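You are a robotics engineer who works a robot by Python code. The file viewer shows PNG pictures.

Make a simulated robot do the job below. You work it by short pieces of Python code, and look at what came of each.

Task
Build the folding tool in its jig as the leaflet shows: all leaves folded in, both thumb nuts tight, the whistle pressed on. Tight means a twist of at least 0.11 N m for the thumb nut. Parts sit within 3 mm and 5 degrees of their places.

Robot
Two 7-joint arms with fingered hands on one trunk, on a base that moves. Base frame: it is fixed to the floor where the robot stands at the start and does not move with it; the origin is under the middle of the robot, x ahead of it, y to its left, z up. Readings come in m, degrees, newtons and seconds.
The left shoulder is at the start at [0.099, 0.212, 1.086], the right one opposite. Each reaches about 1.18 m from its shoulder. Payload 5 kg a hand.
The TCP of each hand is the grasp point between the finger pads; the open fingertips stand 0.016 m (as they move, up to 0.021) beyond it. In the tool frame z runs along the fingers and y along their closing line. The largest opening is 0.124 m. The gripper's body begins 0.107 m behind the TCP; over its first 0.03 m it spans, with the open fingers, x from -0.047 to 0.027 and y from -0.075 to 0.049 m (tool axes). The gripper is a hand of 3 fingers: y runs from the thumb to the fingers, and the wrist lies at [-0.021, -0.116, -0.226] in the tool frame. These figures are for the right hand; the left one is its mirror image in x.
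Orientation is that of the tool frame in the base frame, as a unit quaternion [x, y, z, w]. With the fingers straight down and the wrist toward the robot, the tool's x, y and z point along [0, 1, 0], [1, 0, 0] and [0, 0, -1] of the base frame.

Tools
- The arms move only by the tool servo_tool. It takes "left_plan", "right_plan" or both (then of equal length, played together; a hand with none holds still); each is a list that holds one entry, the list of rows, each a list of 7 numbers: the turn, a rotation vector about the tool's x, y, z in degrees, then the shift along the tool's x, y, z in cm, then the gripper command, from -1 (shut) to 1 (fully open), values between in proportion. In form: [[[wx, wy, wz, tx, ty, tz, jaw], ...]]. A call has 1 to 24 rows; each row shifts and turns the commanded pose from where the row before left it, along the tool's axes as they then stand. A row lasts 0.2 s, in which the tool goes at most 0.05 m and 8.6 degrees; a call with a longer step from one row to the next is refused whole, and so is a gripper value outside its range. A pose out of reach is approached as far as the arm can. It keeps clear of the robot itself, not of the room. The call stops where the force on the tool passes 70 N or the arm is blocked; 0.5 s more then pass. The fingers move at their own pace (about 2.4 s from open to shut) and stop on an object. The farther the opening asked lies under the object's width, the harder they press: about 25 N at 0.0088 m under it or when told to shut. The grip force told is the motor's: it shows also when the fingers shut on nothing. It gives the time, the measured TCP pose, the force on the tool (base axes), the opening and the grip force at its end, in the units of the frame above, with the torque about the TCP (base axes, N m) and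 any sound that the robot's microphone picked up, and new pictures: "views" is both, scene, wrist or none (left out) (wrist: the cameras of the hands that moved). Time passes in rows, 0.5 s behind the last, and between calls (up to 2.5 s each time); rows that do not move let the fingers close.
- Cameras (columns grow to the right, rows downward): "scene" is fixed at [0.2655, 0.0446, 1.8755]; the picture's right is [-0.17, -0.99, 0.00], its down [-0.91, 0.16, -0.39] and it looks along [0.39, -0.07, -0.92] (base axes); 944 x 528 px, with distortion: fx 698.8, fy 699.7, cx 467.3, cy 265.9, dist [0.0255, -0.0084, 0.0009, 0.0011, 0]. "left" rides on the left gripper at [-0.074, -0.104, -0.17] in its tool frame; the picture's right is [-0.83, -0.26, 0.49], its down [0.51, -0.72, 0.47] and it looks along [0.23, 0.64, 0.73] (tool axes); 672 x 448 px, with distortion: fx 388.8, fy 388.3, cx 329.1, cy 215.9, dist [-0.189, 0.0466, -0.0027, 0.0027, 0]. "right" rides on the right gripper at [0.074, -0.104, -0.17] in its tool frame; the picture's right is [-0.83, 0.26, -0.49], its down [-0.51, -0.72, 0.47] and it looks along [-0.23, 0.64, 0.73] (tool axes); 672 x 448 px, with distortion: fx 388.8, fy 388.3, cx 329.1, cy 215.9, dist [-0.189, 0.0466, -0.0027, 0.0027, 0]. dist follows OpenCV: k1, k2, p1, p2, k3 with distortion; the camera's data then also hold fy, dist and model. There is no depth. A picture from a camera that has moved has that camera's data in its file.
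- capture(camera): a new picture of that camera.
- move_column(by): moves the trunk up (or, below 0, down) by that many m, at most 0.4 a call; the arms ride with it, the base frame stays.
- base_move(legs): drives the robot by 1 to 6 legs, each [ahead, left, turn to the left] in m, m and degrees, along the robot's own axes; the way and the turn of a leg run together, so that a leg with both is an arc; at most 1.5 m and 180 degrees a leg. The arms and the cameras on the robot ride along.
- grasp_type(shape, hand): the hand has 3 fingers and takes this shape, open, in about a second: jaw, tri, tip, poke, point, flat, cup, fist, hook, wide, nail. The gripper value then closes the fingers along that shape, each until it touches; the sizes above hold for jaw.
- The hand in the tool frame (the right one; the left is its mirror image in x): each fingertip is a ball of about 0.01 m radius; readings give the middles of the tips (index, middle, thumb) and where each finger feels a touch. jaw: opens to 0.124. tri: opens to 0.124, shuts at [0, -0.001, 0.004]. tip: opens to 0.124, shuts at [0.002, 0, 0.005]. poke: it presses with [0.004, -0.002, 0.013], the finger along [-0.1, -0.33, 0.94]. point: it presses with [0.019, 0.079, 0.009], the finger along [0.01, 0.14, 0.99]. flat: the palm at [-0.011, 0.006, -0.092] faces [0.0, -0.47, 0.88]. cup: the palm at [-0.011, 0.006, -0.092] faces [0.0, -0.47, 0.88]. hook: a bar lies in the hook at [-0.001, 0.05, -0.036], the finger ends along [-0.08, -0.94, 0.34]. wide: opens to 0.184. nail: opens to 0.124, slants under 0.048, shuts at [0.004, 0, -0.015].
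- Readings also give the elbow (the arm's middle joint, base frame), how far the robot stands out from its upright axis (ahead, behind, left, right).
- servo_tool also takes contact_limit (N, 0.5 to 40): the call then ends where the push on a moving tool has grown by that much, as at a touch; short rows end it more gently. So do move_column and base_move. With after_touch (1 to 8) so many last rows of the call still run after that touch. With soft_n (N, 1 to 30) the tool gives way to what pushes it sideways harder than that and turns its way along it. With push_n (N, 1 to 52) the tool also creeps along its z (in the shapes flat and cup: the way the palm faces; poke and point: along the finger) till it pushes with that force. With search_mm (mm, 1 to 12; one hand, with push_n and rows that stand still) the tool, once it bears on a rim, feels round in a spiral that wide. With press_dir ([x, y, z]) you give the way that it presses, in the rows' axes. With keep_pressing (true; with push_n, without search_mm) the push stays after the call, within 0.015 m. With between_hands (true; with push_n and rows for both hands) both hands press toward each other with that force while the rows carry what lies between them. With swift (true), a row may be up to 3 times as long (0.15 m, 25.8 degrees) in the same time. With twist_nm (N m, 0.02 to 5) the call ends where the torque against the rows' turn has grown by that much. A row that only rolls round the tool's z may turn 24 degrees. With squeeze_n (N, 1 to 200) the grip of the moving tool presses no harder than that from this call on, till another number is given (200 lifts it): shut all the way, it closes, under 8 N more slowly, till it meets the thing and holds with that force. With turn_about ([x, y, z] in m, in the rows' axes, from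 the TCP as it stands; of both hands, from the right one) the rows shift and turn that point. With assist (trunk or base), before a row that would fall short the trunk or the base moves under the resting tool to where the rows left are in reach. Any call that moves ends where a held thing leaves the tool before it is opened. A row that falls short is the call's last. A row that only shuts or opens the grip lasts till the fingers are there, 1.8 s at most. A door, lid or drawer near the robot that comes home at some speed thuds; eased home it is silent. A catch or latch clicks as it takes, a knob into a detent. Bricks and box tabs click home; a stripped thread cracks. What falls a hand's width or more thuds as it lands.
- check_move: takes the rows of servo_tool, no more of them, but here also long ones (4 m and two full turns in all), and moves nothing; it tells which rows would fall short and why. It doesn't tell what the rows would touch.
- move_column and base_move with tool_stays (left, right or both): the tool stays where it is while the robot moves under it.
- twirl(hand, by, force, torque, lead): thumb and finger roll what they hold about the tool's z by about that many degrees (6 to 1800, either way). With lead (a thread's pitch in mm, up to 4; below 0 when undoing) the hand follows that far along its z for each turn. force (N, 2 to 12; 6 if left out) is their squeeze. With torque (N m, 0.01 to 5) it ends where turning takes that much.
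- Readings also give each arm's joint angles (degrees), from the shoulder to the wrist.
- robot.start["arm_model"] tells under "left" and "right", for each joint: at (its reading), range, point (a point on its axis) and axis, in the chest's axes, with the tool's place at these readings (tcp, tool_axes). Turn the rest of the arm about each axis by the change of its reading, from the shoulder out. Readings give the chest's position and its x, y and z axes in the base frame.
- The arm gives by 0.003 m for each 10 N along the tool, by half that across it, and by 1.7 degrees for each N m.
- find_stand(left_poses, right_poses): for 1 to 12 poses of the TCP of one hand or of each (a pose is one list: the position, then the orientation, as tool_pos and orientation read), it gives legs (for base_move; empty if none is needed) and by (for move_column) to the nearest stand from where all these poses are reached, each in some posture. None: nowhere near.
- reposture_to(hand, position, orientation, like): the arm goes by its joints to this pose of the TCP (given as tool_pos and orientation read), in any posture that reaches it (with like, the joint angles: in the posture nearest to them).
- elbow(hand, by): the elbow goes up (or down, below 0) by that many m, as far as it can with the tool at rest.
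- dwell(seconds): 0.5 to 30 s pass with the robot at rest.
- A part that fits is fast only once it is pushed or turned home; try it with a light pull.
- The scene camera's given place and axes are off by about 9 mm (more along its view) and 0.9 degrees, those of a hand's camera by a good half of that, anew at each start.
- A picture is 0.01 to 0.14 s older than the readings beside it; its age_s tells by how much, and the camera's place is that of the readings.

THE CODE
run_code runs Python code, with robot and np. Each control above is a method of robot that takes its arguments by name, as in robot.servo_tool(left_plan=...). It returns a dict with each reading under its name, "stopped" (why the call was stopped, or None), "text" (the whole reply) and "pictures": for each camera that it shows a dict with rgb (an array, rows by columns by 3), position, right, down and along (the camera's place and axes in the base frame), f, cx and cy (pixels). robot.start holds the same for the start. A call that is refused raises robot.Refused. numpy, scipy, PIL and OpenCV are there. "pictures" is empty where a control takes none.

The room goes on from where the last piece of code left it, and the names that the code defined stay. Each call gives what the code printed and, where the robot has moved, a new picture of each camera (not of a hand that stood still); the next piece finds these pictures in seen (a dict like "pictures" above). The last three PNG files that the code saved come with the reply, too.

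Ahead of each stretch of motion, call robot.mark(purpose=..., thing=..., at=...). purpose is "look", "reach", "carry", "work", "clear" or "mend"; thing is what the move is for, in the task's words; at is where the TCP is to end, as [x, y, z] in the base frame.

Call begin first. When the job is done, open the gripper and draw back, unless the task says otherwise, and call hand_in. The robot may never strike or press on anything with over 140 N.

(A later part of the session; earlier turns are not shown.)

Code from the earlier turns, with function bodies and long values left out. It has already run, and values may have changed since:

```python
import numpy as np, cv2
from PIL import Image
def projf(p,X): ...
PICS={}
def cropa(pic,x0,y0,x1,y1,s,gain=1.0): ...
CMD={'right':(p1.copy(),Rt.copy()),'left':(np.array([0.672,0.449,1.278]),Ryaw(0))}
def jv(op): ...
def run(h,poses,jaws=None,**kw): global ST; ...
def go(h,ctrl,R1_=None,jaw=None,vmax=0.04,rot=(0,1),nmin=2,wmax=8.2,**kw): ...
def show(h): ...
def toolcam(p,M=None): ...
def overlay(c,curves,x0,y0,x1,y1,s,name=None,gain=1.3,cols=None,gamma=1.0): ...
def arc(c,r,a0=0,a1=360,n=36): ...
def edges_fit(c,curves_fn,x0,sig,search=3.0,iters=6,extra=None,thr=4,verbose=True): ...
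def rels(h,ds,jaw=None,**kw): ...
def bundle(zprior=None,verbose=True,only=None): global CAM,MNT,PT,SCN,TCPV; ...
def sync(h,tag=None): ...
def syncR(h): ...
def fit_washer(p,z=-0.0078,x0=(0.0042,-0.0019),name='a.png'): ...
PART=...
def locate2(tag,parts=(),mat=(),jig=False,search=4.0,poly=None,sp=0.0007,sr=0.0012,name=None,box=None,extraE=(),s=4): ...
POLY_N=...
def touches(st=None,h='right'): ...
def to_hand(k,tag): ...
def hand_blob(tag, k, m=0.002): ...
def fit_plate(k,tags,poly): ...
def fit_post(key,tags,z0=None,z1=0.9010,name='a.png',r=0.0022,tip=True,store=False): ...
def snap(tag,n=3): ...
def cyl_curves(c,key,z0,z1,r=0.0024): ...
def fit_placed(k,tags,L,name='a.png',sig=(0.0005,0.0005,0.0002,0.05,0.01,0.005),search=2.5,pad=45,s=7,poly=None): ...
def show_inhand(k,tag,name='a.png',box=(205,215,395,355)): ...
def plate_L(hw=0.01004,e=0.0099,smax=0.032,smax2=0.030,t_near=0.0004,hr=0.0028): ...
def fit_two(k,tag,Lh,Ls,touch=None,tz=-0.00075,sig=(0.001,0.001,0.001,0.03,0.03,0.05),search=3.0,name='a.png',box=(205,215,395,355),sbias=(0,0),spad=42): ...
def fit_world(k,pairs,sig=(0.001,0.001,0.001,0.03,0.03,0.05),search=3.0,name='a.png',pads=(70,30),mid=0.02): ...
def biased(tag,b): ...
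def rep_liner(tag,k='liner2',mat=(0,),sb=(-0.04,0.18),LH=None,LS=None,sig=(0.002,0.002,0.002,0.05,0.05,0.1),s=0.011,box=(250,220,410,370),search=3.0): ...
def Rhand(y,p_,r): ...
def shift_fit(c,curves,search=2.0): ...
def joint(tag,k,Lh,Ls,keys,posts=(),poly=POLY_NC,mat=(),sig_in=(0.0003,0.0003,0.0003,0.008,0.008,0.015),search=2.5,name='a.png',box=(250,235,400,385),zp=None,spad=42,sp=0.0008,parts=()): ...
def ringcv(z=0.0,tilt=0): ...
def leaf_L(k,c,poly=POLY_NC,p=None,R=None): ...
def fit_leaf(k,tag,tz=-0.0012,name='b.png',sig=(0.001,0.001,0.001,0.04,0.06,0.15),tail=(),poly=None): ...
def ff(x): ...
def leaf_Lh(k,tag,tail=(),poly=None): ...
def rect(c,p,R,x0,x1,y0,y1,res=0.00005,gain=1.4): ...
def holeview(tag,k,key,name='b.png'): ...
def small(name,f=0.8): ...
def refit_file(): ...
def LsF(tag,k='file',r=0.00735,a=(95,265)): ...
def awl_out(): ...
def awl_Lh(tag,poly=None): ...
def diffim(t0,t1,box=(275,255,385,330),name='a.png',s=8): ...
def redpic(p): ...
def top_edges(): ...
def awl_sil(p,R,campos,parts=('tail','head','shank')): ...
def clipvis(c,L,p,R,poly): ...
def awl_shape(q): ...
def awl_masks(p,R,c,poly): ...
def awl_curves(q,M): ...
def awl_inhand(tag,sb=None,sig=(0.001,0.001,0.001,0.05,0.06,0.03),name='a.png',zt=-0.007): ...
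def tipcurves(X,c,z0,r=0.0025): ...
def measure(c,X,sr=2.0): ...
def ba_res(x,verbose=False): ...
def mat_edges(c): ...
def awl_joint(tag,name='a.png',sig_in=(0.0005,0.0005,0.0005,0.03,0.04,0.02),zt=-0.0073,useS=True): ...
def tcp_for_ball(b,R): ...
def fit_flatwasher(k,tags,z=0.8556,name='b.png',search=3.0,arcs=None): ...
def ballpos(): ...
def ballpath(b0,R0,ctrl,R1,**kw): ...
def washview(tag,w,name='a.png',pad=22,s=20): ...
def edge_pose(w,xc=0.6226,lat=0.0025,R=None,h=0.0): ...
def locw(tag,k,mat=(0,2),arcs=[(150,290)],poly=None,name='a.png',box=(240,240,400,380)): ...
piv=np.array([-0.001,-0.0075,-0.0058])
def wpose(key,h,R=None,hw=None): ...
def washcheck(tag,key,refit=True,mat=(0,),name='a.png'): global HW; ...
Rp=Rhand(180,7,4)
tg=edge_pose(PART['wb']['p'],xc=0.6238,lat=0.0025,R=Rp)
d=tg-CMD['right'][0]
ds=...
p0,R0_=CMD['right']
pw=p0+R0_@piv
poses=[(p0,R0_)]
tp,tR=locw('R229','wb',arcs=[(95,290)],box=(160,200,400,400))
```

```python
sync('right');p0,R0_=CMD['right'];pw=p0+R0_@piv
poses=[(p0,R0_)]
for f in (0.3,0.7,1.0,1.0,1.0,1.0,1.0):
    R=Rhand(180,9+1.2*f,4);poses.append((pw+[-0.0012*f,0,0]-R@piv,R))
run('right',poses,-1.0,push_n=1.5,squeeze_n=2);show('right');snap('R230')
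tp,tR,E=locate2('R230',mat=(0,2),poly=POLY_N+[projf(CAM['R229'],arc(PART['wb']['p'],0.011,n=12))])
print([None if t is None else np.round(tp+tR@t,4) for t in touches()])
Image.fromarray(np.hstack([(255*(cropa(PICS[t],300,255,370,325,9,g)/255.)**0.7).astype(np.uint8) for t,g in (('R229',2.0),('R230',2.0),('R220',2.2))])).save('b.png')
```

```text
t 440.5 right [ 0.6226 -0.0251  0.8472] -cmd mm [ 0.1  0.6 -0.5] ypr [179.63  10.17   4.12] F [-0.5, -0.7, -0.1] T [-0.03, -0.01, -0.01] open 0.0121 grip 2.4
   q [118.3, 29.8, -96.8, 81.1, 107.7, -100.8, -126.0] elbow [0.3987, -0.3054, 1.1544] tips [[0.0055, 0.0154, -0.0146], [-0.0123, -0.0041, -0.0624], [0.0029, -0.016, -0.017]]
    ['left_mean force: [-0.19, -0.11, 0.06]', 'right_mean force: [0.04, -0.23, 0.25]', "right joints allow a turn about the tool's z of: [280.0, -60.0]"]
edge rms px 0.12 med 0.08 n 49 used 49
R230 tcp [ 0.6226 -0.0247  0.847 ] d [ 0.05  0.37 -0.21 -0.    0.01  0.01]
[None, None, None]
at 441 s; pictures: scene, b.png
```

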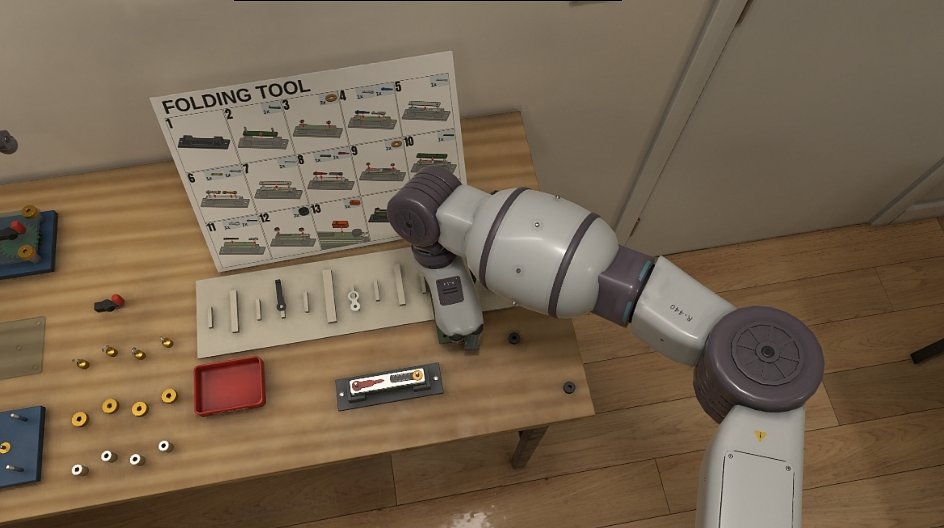

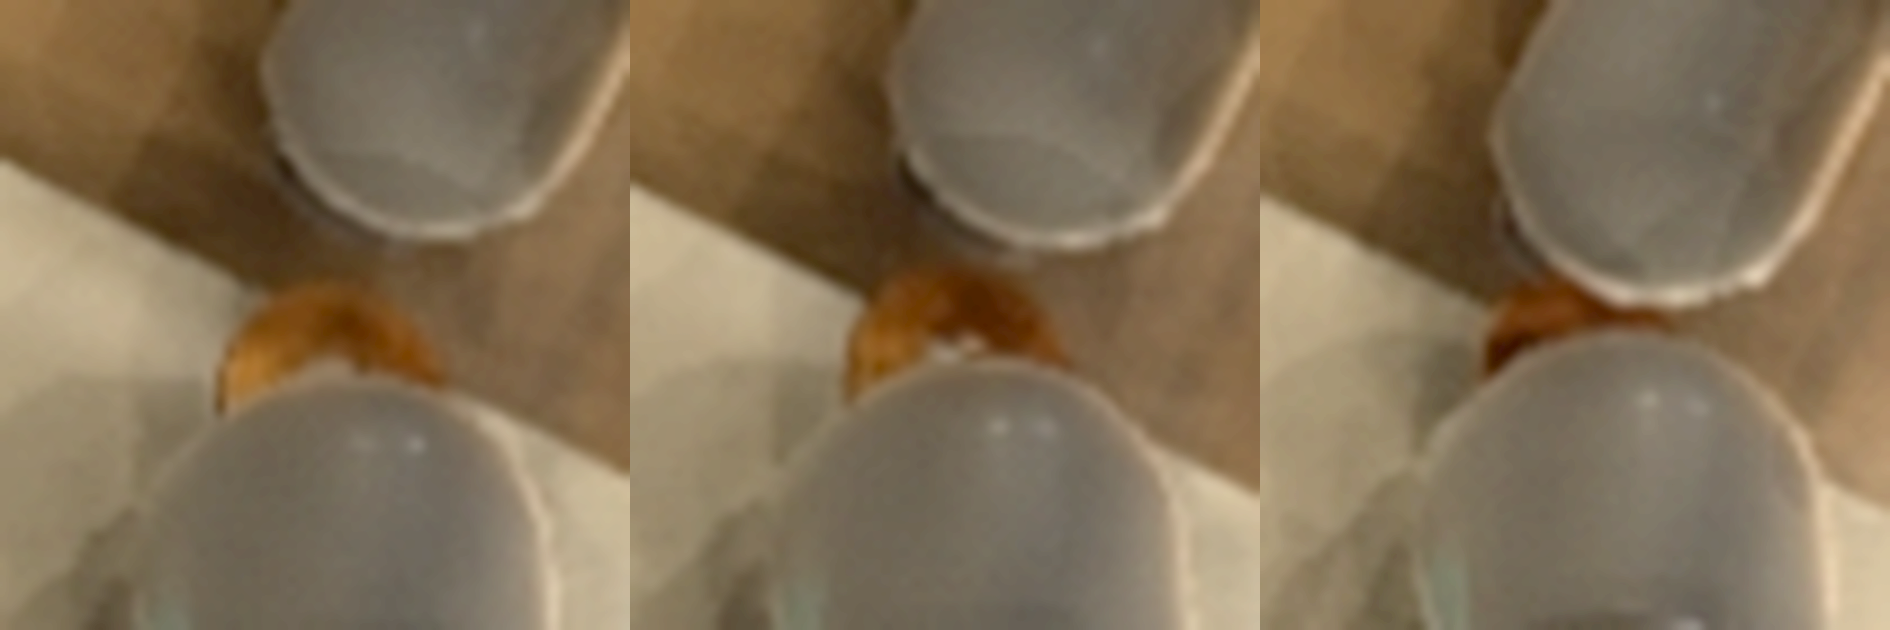

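```python
snap('R231');show('right')
sync('right')
rels('right',[(0,0,0)]*6,-1.0,push_n=1.5,squeeze_n=4);show('right');snap('R232')
tp,tR,E=locate2('R232',mat=(0,2),poly=POLY_N+[projf(CAM['R229'],arc(PART['wb']['p'],0.011,n=12))])
print([None if t is None else np.round(tp+tR@t,4) for t in touches()])
Image.fromarray(np.hstack([(255*(cropa(PICS[t],300,255,370,325,9,g)/255.)**0.7).astype(np.uint8) for t,g in (('R231',2.0),('R232',2.0),('R220',2.2))])).save('b.png')
```

```text
t 440.5 right [ 0.6226 -0.0251  0.8472] -cmd mm [ 0.1  0.6 -0.5] ypr [179.63  10.17   4.12] F [-0.5, -0.7, -0.1] T [-0.03, -0.01, -0.01] open 0.0121 grip 2.4
   q [118.3, 29.8, -96.8, 81.1, 107.7, -100.8, -126.0] elbow [0.3987, -0.3054, 1.1544] tips [[0.0055, 0.0154, -0.0146], [-0.0123, -0.0041, -0.0624], [0.0029, -0.016, -0.017]]
    ['left_mean force: [-0.19, -0.11, 0.06]', 'right_mean force: [0.04, -0.23, 0.25]', "right joints allow a turn about the tool's z of: [280.0, -60.0]"]
t 446.1 right [ 0.6224 -0.0241  0.8479] -cmd mm [-0.2  1.   0.7] ypr [179.63  10.17   4.12] F [1.1, -0.1, 2.2] T [0.0, 0.01, 0.01] open 0.0065 grip 4.1
   q [118.3, 29.8, -96.8, 81.2, 107.8, -100.8, -126.0] elbow [0.3987, -0.3054, 1.1544] tips [[0.0057, 0.0119, -0.0152], [-0.013, -0.0038, -0.066], [0.0034, -0.0142, -0.0168]]
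    ['left_mean force: [-0.2, -0.01, -0.05]', 'right_mean force: [0.43, -0.04, 2.25]', 'right_touch: [[0.0051, 0.0066, -0.0085], -, [0.002, -0.0064, -0.0068]]', "right joints allow a turn about the tool's z of: [280.0, -60.0]"]
edge rms px 0.11 med 0.07 n 48 used 48
R232 tcp [ 0.6225 -0.0244  0.848 ] d [ 0.1  -0.35  0.14 -0.01  0.01  0.01]
[array([ 0.6144, -0.0289,  0.8556]), None, array([ 0.6276, -0.026 ,  0.856 ])]
at 446 s; pictures: scene, right, b.png
```

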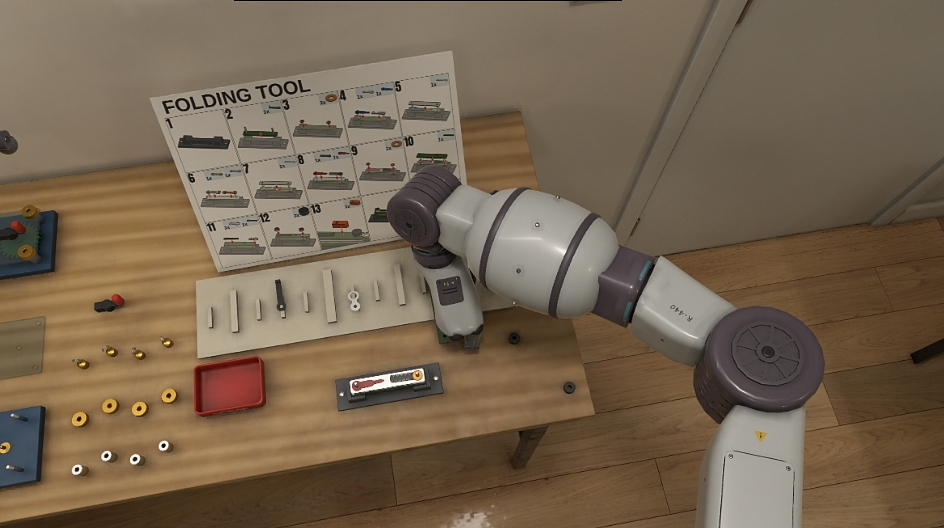

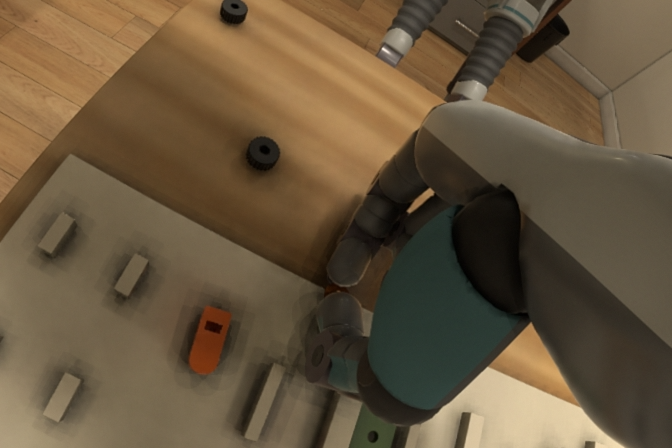

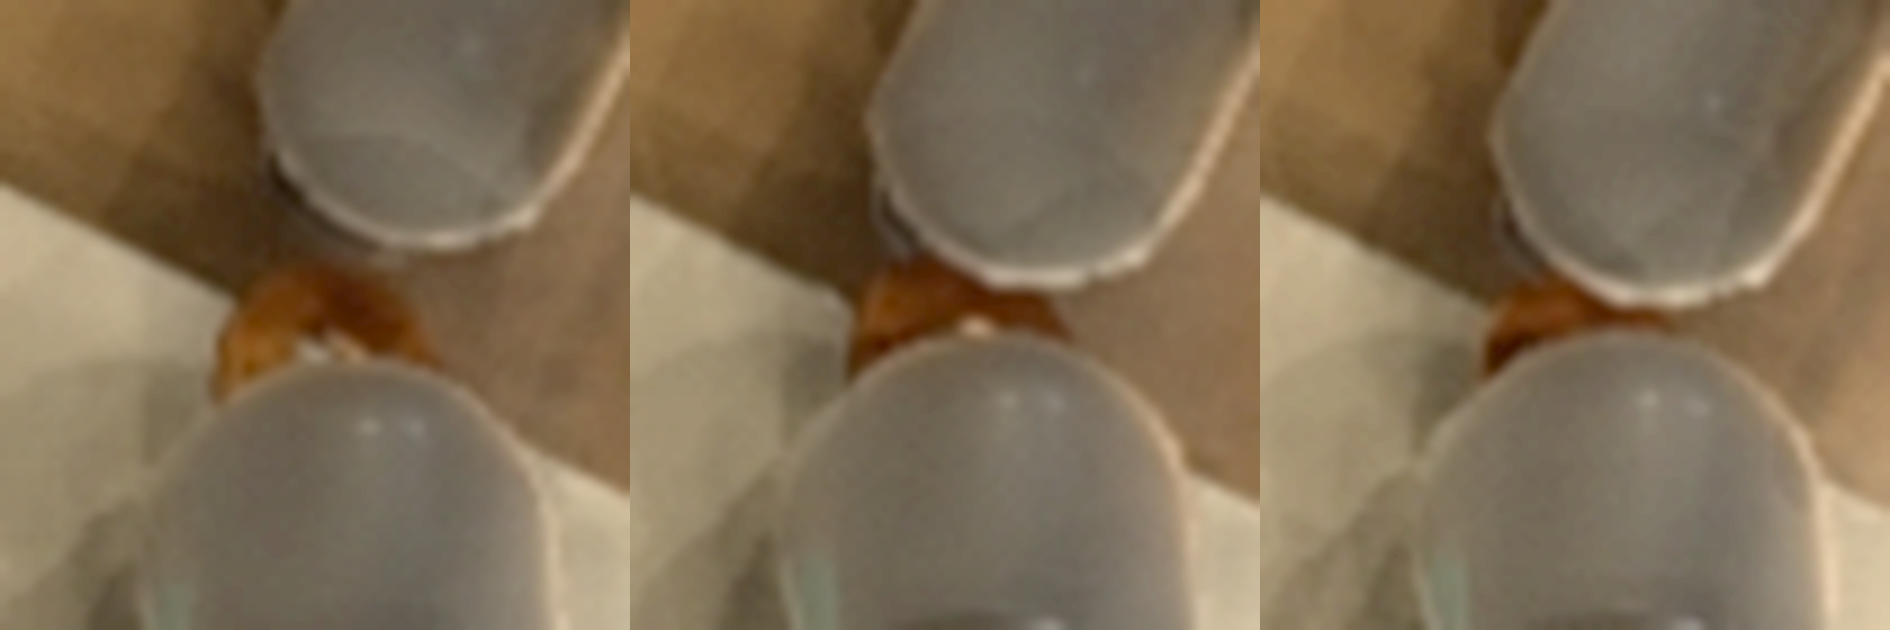

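```python
sync('right');p0,R0_=CMD['right'];pv=np.array([-0.001,-0.006,-0.0058]);pw=p0+R0_@pv
poses=[(p0,R0_)]
for f in (0.0,0.25,0.5,0.75,1.0,1.0):
    R=Rhand(180,10.2+2.2*f,4-1.5*f);poses.append((pw+[-0.001*f,0,0]-R@pv,R))
run('right',poses,-1.0,push_n=3,squeeze_n=2);show('right');snap('R233')
tp,tR,E=locate2('R233',mat=(0,2),poly=POLY_N+[projf(CAM['R229'],arc(PART['wb']['p'],0.011,n=12))])
print([None if t is None else np.round(tp+tR@t,4) for t in touches()])
Image.fromarray(np.hstack([(255*(cropa(PICS[t],300,255,370,325,9,g)/255.)**0.7).astype(np.uint8) for t,g in (('R232',2.0),('R233',2.0),('R220',2.2))])).save('b.png')
```

```text
t 447.6 right [ 0.6208 -0.0246  0.8488] -cmd mm [-0.9 -0.7  1.1] ypr [179.72  12.19   2.74] F [0.4, -0.6, 2.6] T [0.01, 0.05, 0.04] open 0.0051 grip 2.2
   q [118.1, 31.2, -96.2, 83.3, 106.6, -98.9, -126.1] elbow [0.3947, -0.3194, 1.1534] tips [[0.0057, 0.0119, -0.0152], [-0.0131, -0.0039, -0.0631], [0.002, -0.0136, -0.0163]]
    ['right_touch: [[0.0032, 0.0052, -0.008], -, [0.0039, -0.0067, -0.007]]', "right joints allow a turn about the tool's z of: [270.0, -60.0]"]
edge rms px 0.13 med 0.09 n 48 used 48
R233 tcp [ 0.6219 -0.0243  0.8483] d [ 1.1   0.3  -0.52  0.01  0.01  0.03]
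[array([ 0.6151, -0.0271,  0.8551]), None, array([ 0.6269, -0.0279,  0.8567])]
at 448 s; pictures: scene, b.png
```

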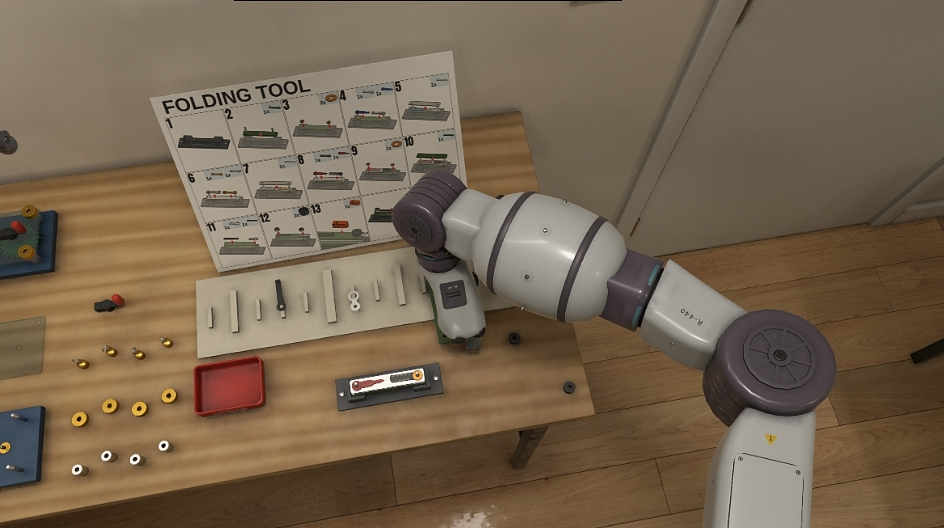

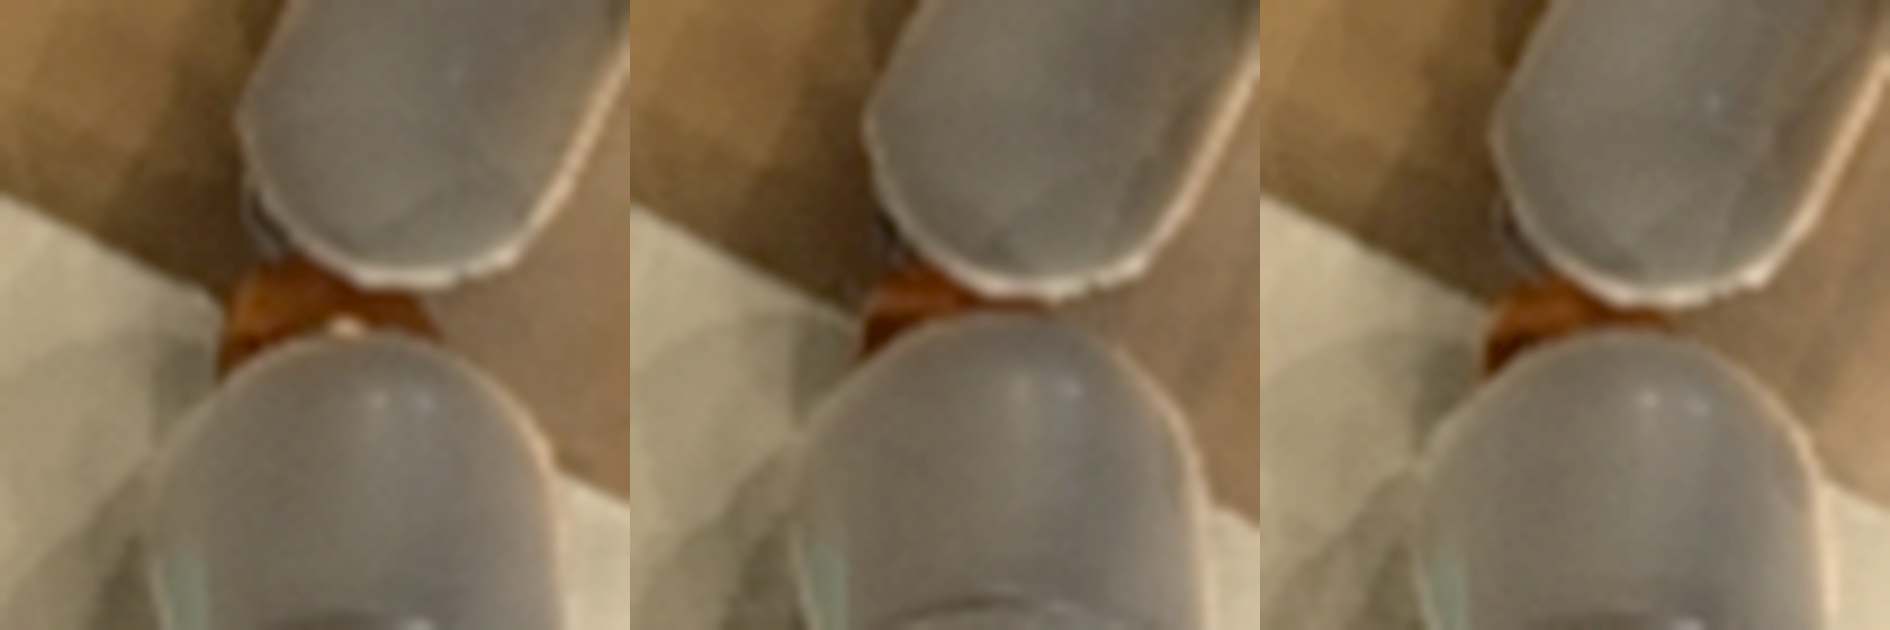

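```python
sync('right');syncR('right')
robot.mark(purpose='carry',thing='washer',at=[0.526,0.155,0.892])
rels('right',[(0,0,0),(0,0,0.0005),(0,0,0.002),(0,0,0.005),(0,0,0.008)],-1.0,squeeze_n=5);show('right');snap('R234')
ST=robot.dwell(seconds=1.0);show('right');snap('R235')
diffim('R234','R235',box=(300,255,370,325),s=9)
print(fit_washer(PICS['R235'],x0=(0.003,-0.0017),name='b.png'))
```

```text
t 449.0 right [ 0.6222 -0.0238  0.8546] -cmd mm [ 1.4  0.8 -2.2] ypr [179.79  12.34   2.58] F [1.0, 0.1, 0.7] T [0.02, 0.04, 0.01] open 0.0047 grip 5.3
   q [118.4, 31.3, -95.8, 83.5, 106.8, -99.3, -125.9] elbow [0.3903, -0.3164, 1.154] tips [[0.0057, 0.0119, -0.0152], [-0.0127, -0.0023, -0.069], [0.0026, -0.0127, -0.0176]]
    ['right_touch: [[0.0036, 0.0063, -0.008], -, [0.005, -0.0053, -0.0066]]', "right joints allow a turn about the tool's z of: [270.0, -60.0]"]
t 450.0 right [ 0.6222 -0.0239  0.8544] -cmd mm [ 1.4  0.7 -2.4] ypr [179.63  12.27   2.65] F [0.5, -0.5, 0.8] T [-0.03, 0.02, 0.0] open 0.0047 grip 5.1
   q [118.4, 31.3, -95.8, 83.5, 106.8, -99.3, -125.9] elbow [0.3903, -0.3164, 1.154] tips [[0.0057, 0.0119, -0.0152], [-0.0127, -0.0023, -0.069], [0.0026, -0.0127, -0.0176]]
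    ['left_mean force: [-0.03, 0.01, 0.06]', 'right_mean force: [-0.14, -0.29, -0.06]', 'right_touch: [[0.0034, 0.0055, -0.0082], -, [0.0046, -0.0051, -0.007]]']
edge rms px 0.28 med 0.35 n 19 used 10
washer [ 0.0016 -0.0012]
[ 0.0016 -0.0012 -0.0068]
at 450 s; pictures: scene, right, a.png, b.png
```

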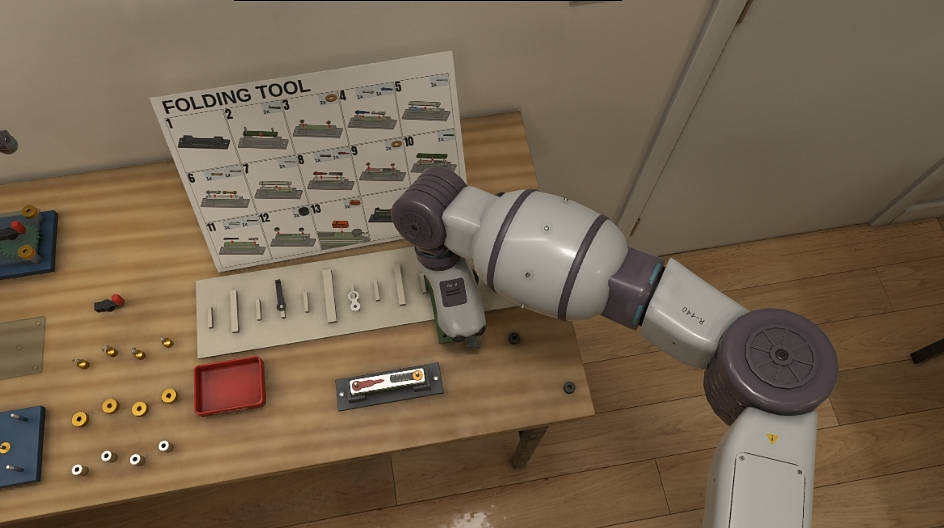

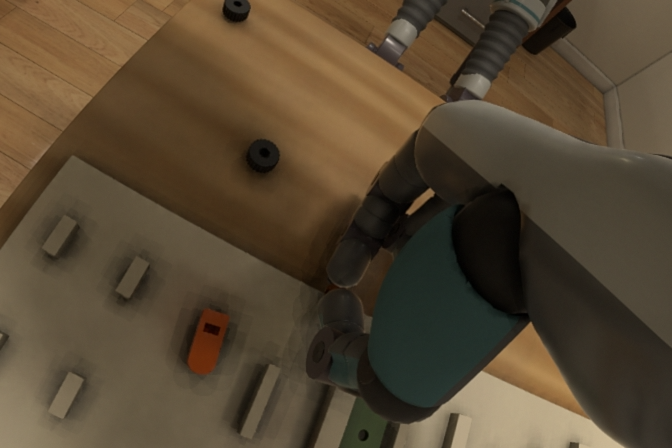

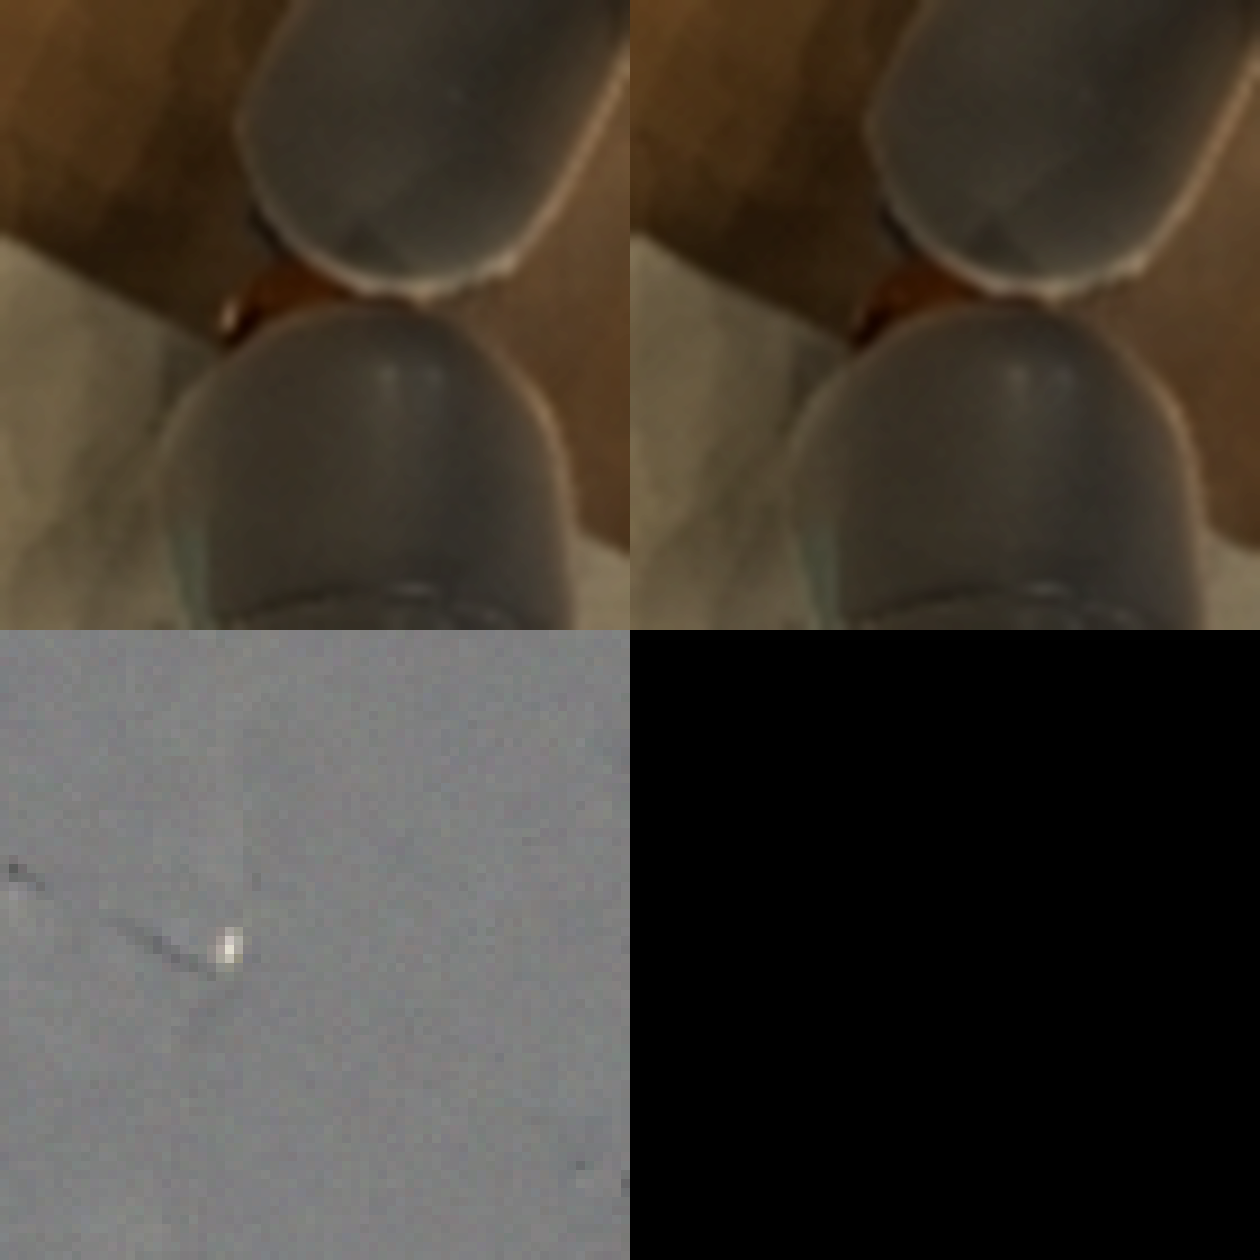

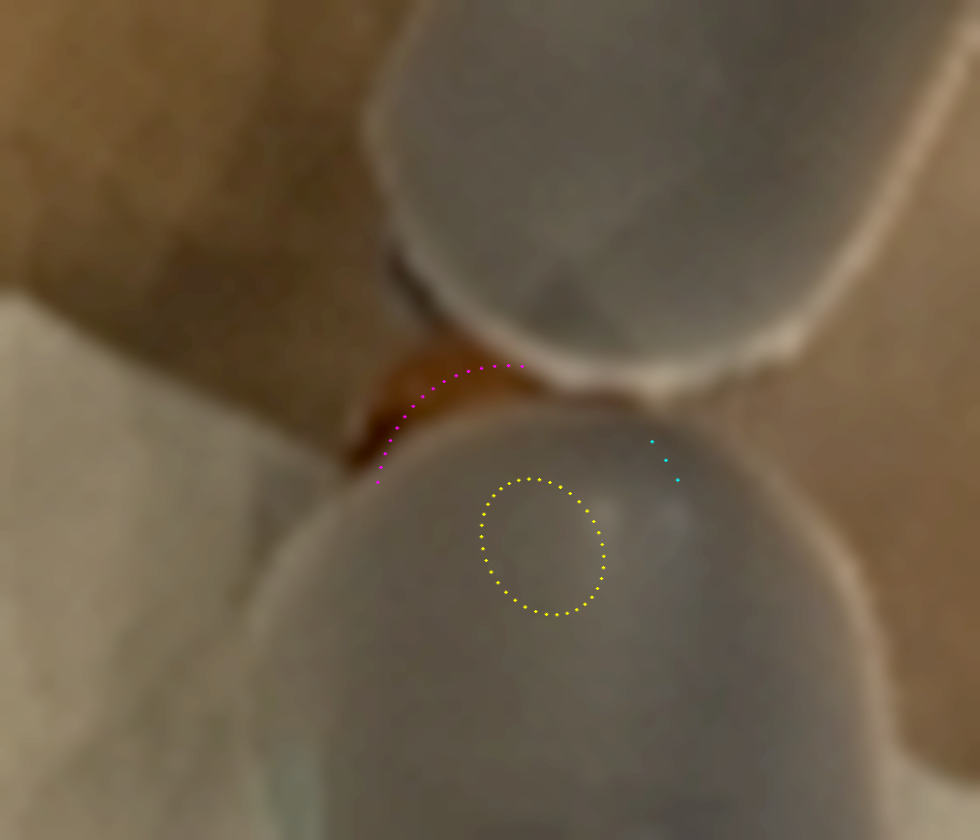

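```python
def fit_washer2(p,x0,z=-0.0071,name=None,search=1.6):
    c=toolcam(p)
    def f(x): return [arc([x[0],x[1],z],0.007,2,62,16)]
    x=edges_fit(c,f,x0,[0.0006,0.0006],search=search)
    if name: overlay(c,f(x)+[arc([x[0],x[1],z],0.007,n=24)],300,260,370,320,14,name,gain=2.0,gamma=0.7)
    return np.array([x[0],x[1],z+0.001])
print(fit_washer2(PICS['R224'],(0.0026,-0.001)),fit_washer2(PICS['R225'],(0.0026,-0.001)))
HW=np.array([0.0026,0.0002,-0.0061])
Rw=Rhand(176,1,3)
tg=wpose('L',0.019)+[0.0005,-0.0015,0];print(tg)
sync('right');p0=CMD['right'][0]
go('right',[p0+[0,0,0.06],tg+[0.03,-0.04,0.025],tg+[0,0,0.015],tg],Rw,vmax=0.03,rot=(0.1,0.8))
show('right');snap('R236')
HW=fit_washer2(PICS['R236'],HW[:2],name='b.png');print(HW)
d=washcheck('R236','L',refit=False)
fit_post('L',['R236'],name='c.png',z0=0.892)
```

```text
edge rms px 0.21 med 0.10 n 16 used 16
edge rms px 0.24 med 0.17 n 16 used 16
[ 0.0028 -0.0012 -0.0061] [ 0.0027 -0.0011 -0.0061]
[0.5274 0.1531 0.9153]
t 452.8 right [0.5256 0.1525 0.918 ] -cmd mm [-1.8 -0.6  2.7] ypr [176.38   1.22   2.72] F [0.1, -0.5, 0.0] T [-0.01, 0.0, 0.01] open 0.0046 grip 4.7
   q [119.7, 18.1, -92.1, 84.9, 121.9, -101.0, -106.0] elbow [0.4306, -0.2147, 1.1668] tips [[0.0057, 0.0119, -0.0152], [-0.0127, -0.0023, -0.069], [0.0029, -0.0113, -0.0169]]
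    ['right_touch: [[0.0021, 0.0061, -0.0074], -, [0.0039, -0.0057, -0.0068]]', "right joints allow a turn about the tool's z of: [260.0, -80.0]"]
edge rms px 0.18 med 0.25 n 16 used 5
[ 0.0026 -0.0002 -0.0061]
edge rms px 0.11 med 0.07 n 129 used 109
R236 tcp [0.5255 0.1522 0.9177] d [-0.06 -0.27 -0.3  -0.02  0.   -0.05]
-read [-0.06 -0.27 -0.3 ] post - hole mm [  0.95   2.46 -21.39]
edge rms px 0.23 med 0.14 n 33 used 26
L shift mm [ 0.55 -0.31  2.42 -0.35]
at 453 s; pictures: scene, right, b.png, a.png, c.png
```

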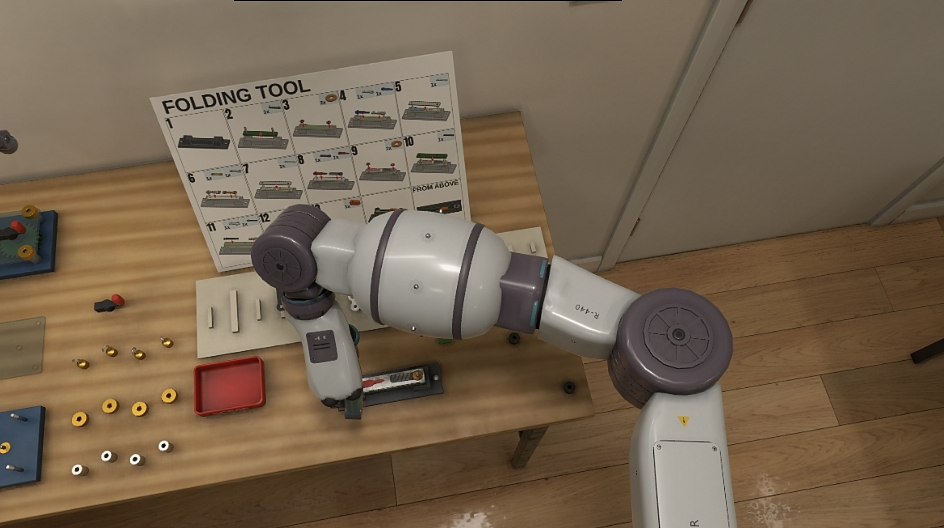

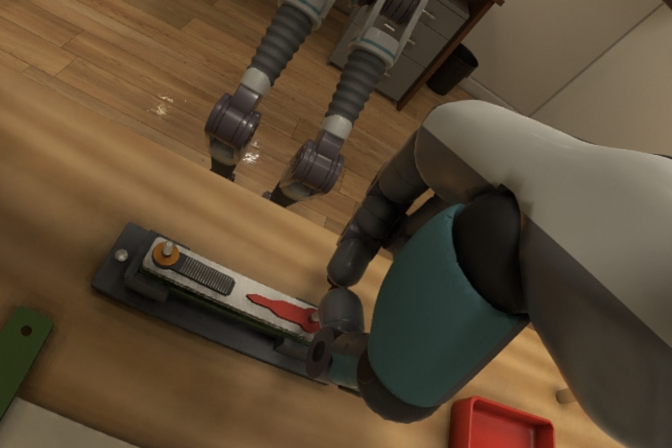

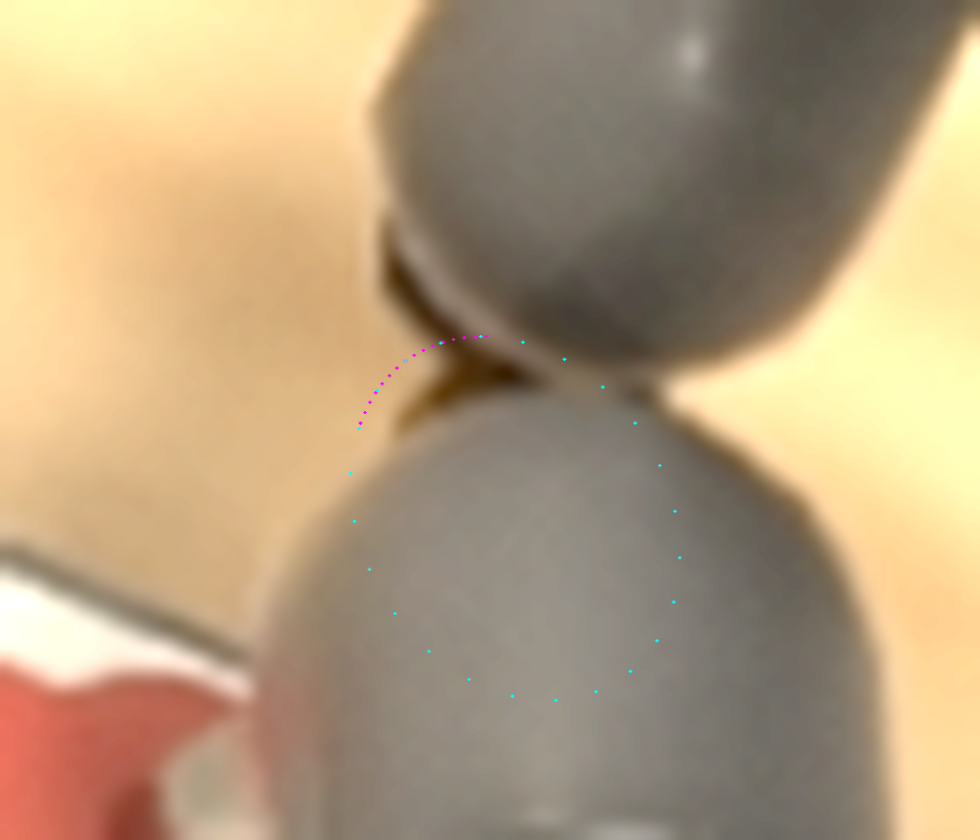

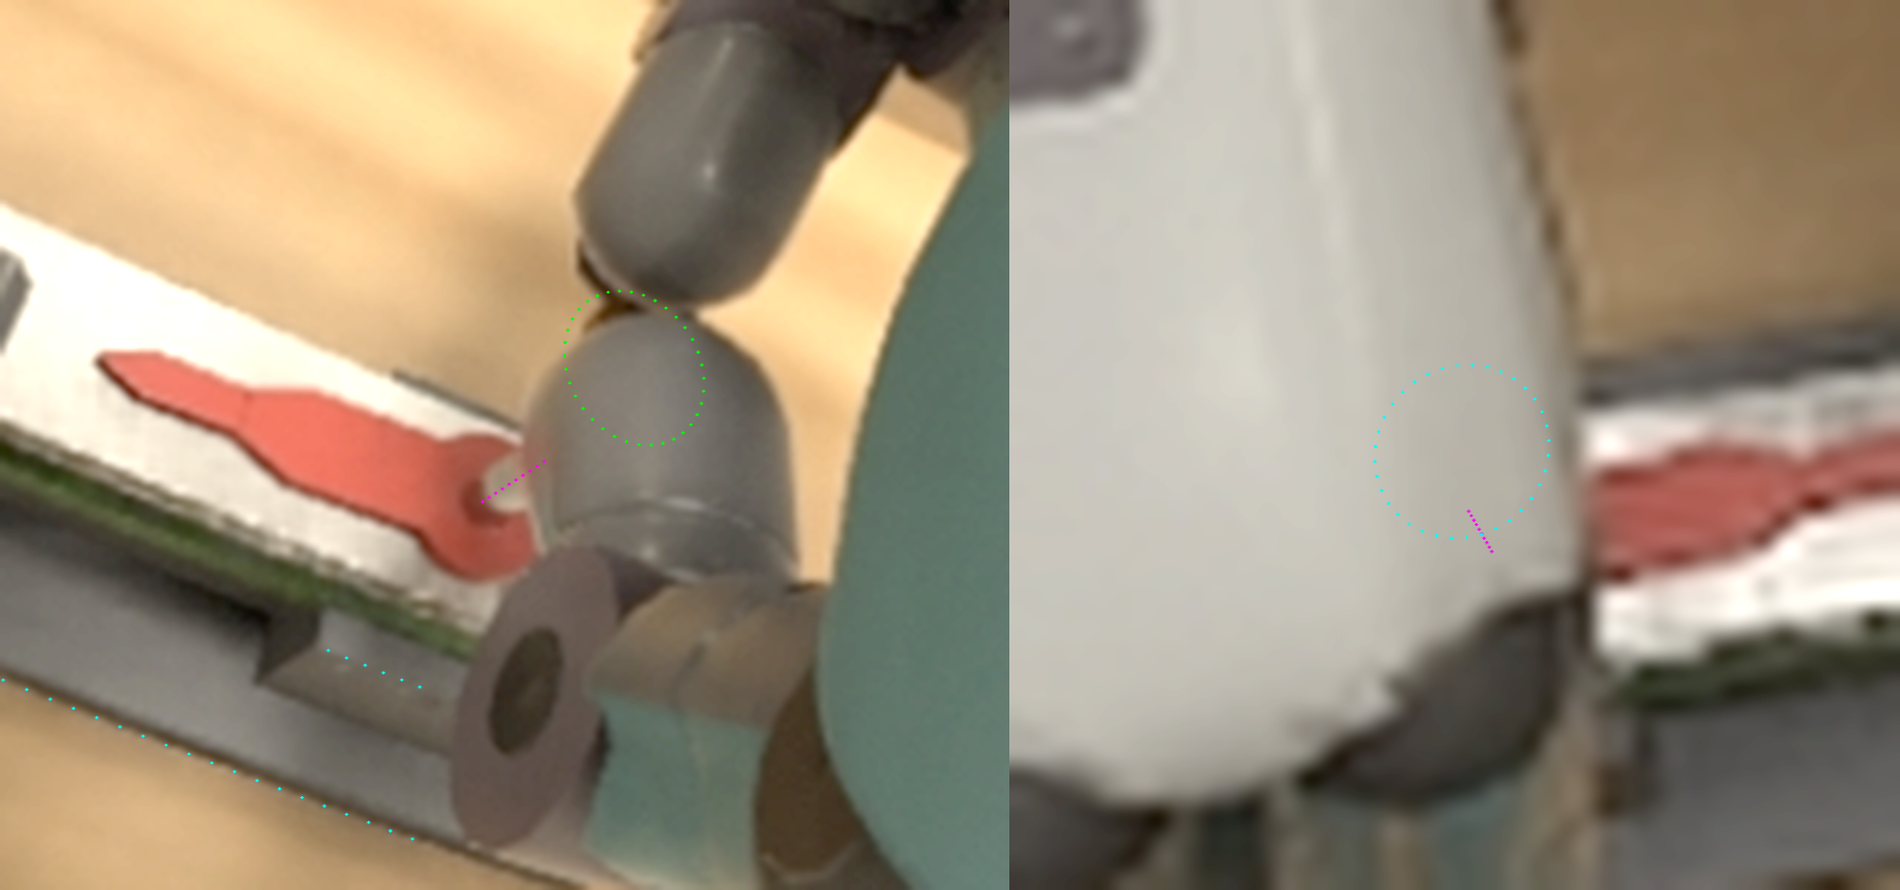

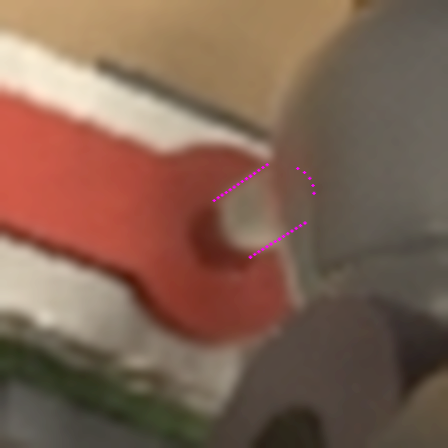

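```python
snap('R237');print(PICS['R237']['tips'])
diffim('R236','R237',box=(300,255,370,325),s=9)
Image.fromarray(np.hstack([(255*(cropa(PICS[t],305,265,365,320,10,g)/255.)**0.7).astype(np.uint8) for t,g in (('R235',2.2),('R237',1.5),('R224',1.5))])).save('b.png')
c=toolcam(PICS['R237'])
overlay(c,[arc([x,y,-0.0071],0.007,n=60) for x,y in ((0.0005,-0.0005),(0.0,0.0005),(0.001,-0.0012))],310,270,360,310,24,'c.png',gain=1.6,gamma=0.7)
```

```text
[[ 0.0057  0.0119 -0.0152]
 [-0.0127 -0.0023 -0.069 ]
 [ 0.0029 -0.0113 -0.0169]]
at 453 s; pictures: a.png, b.png, c.png
```

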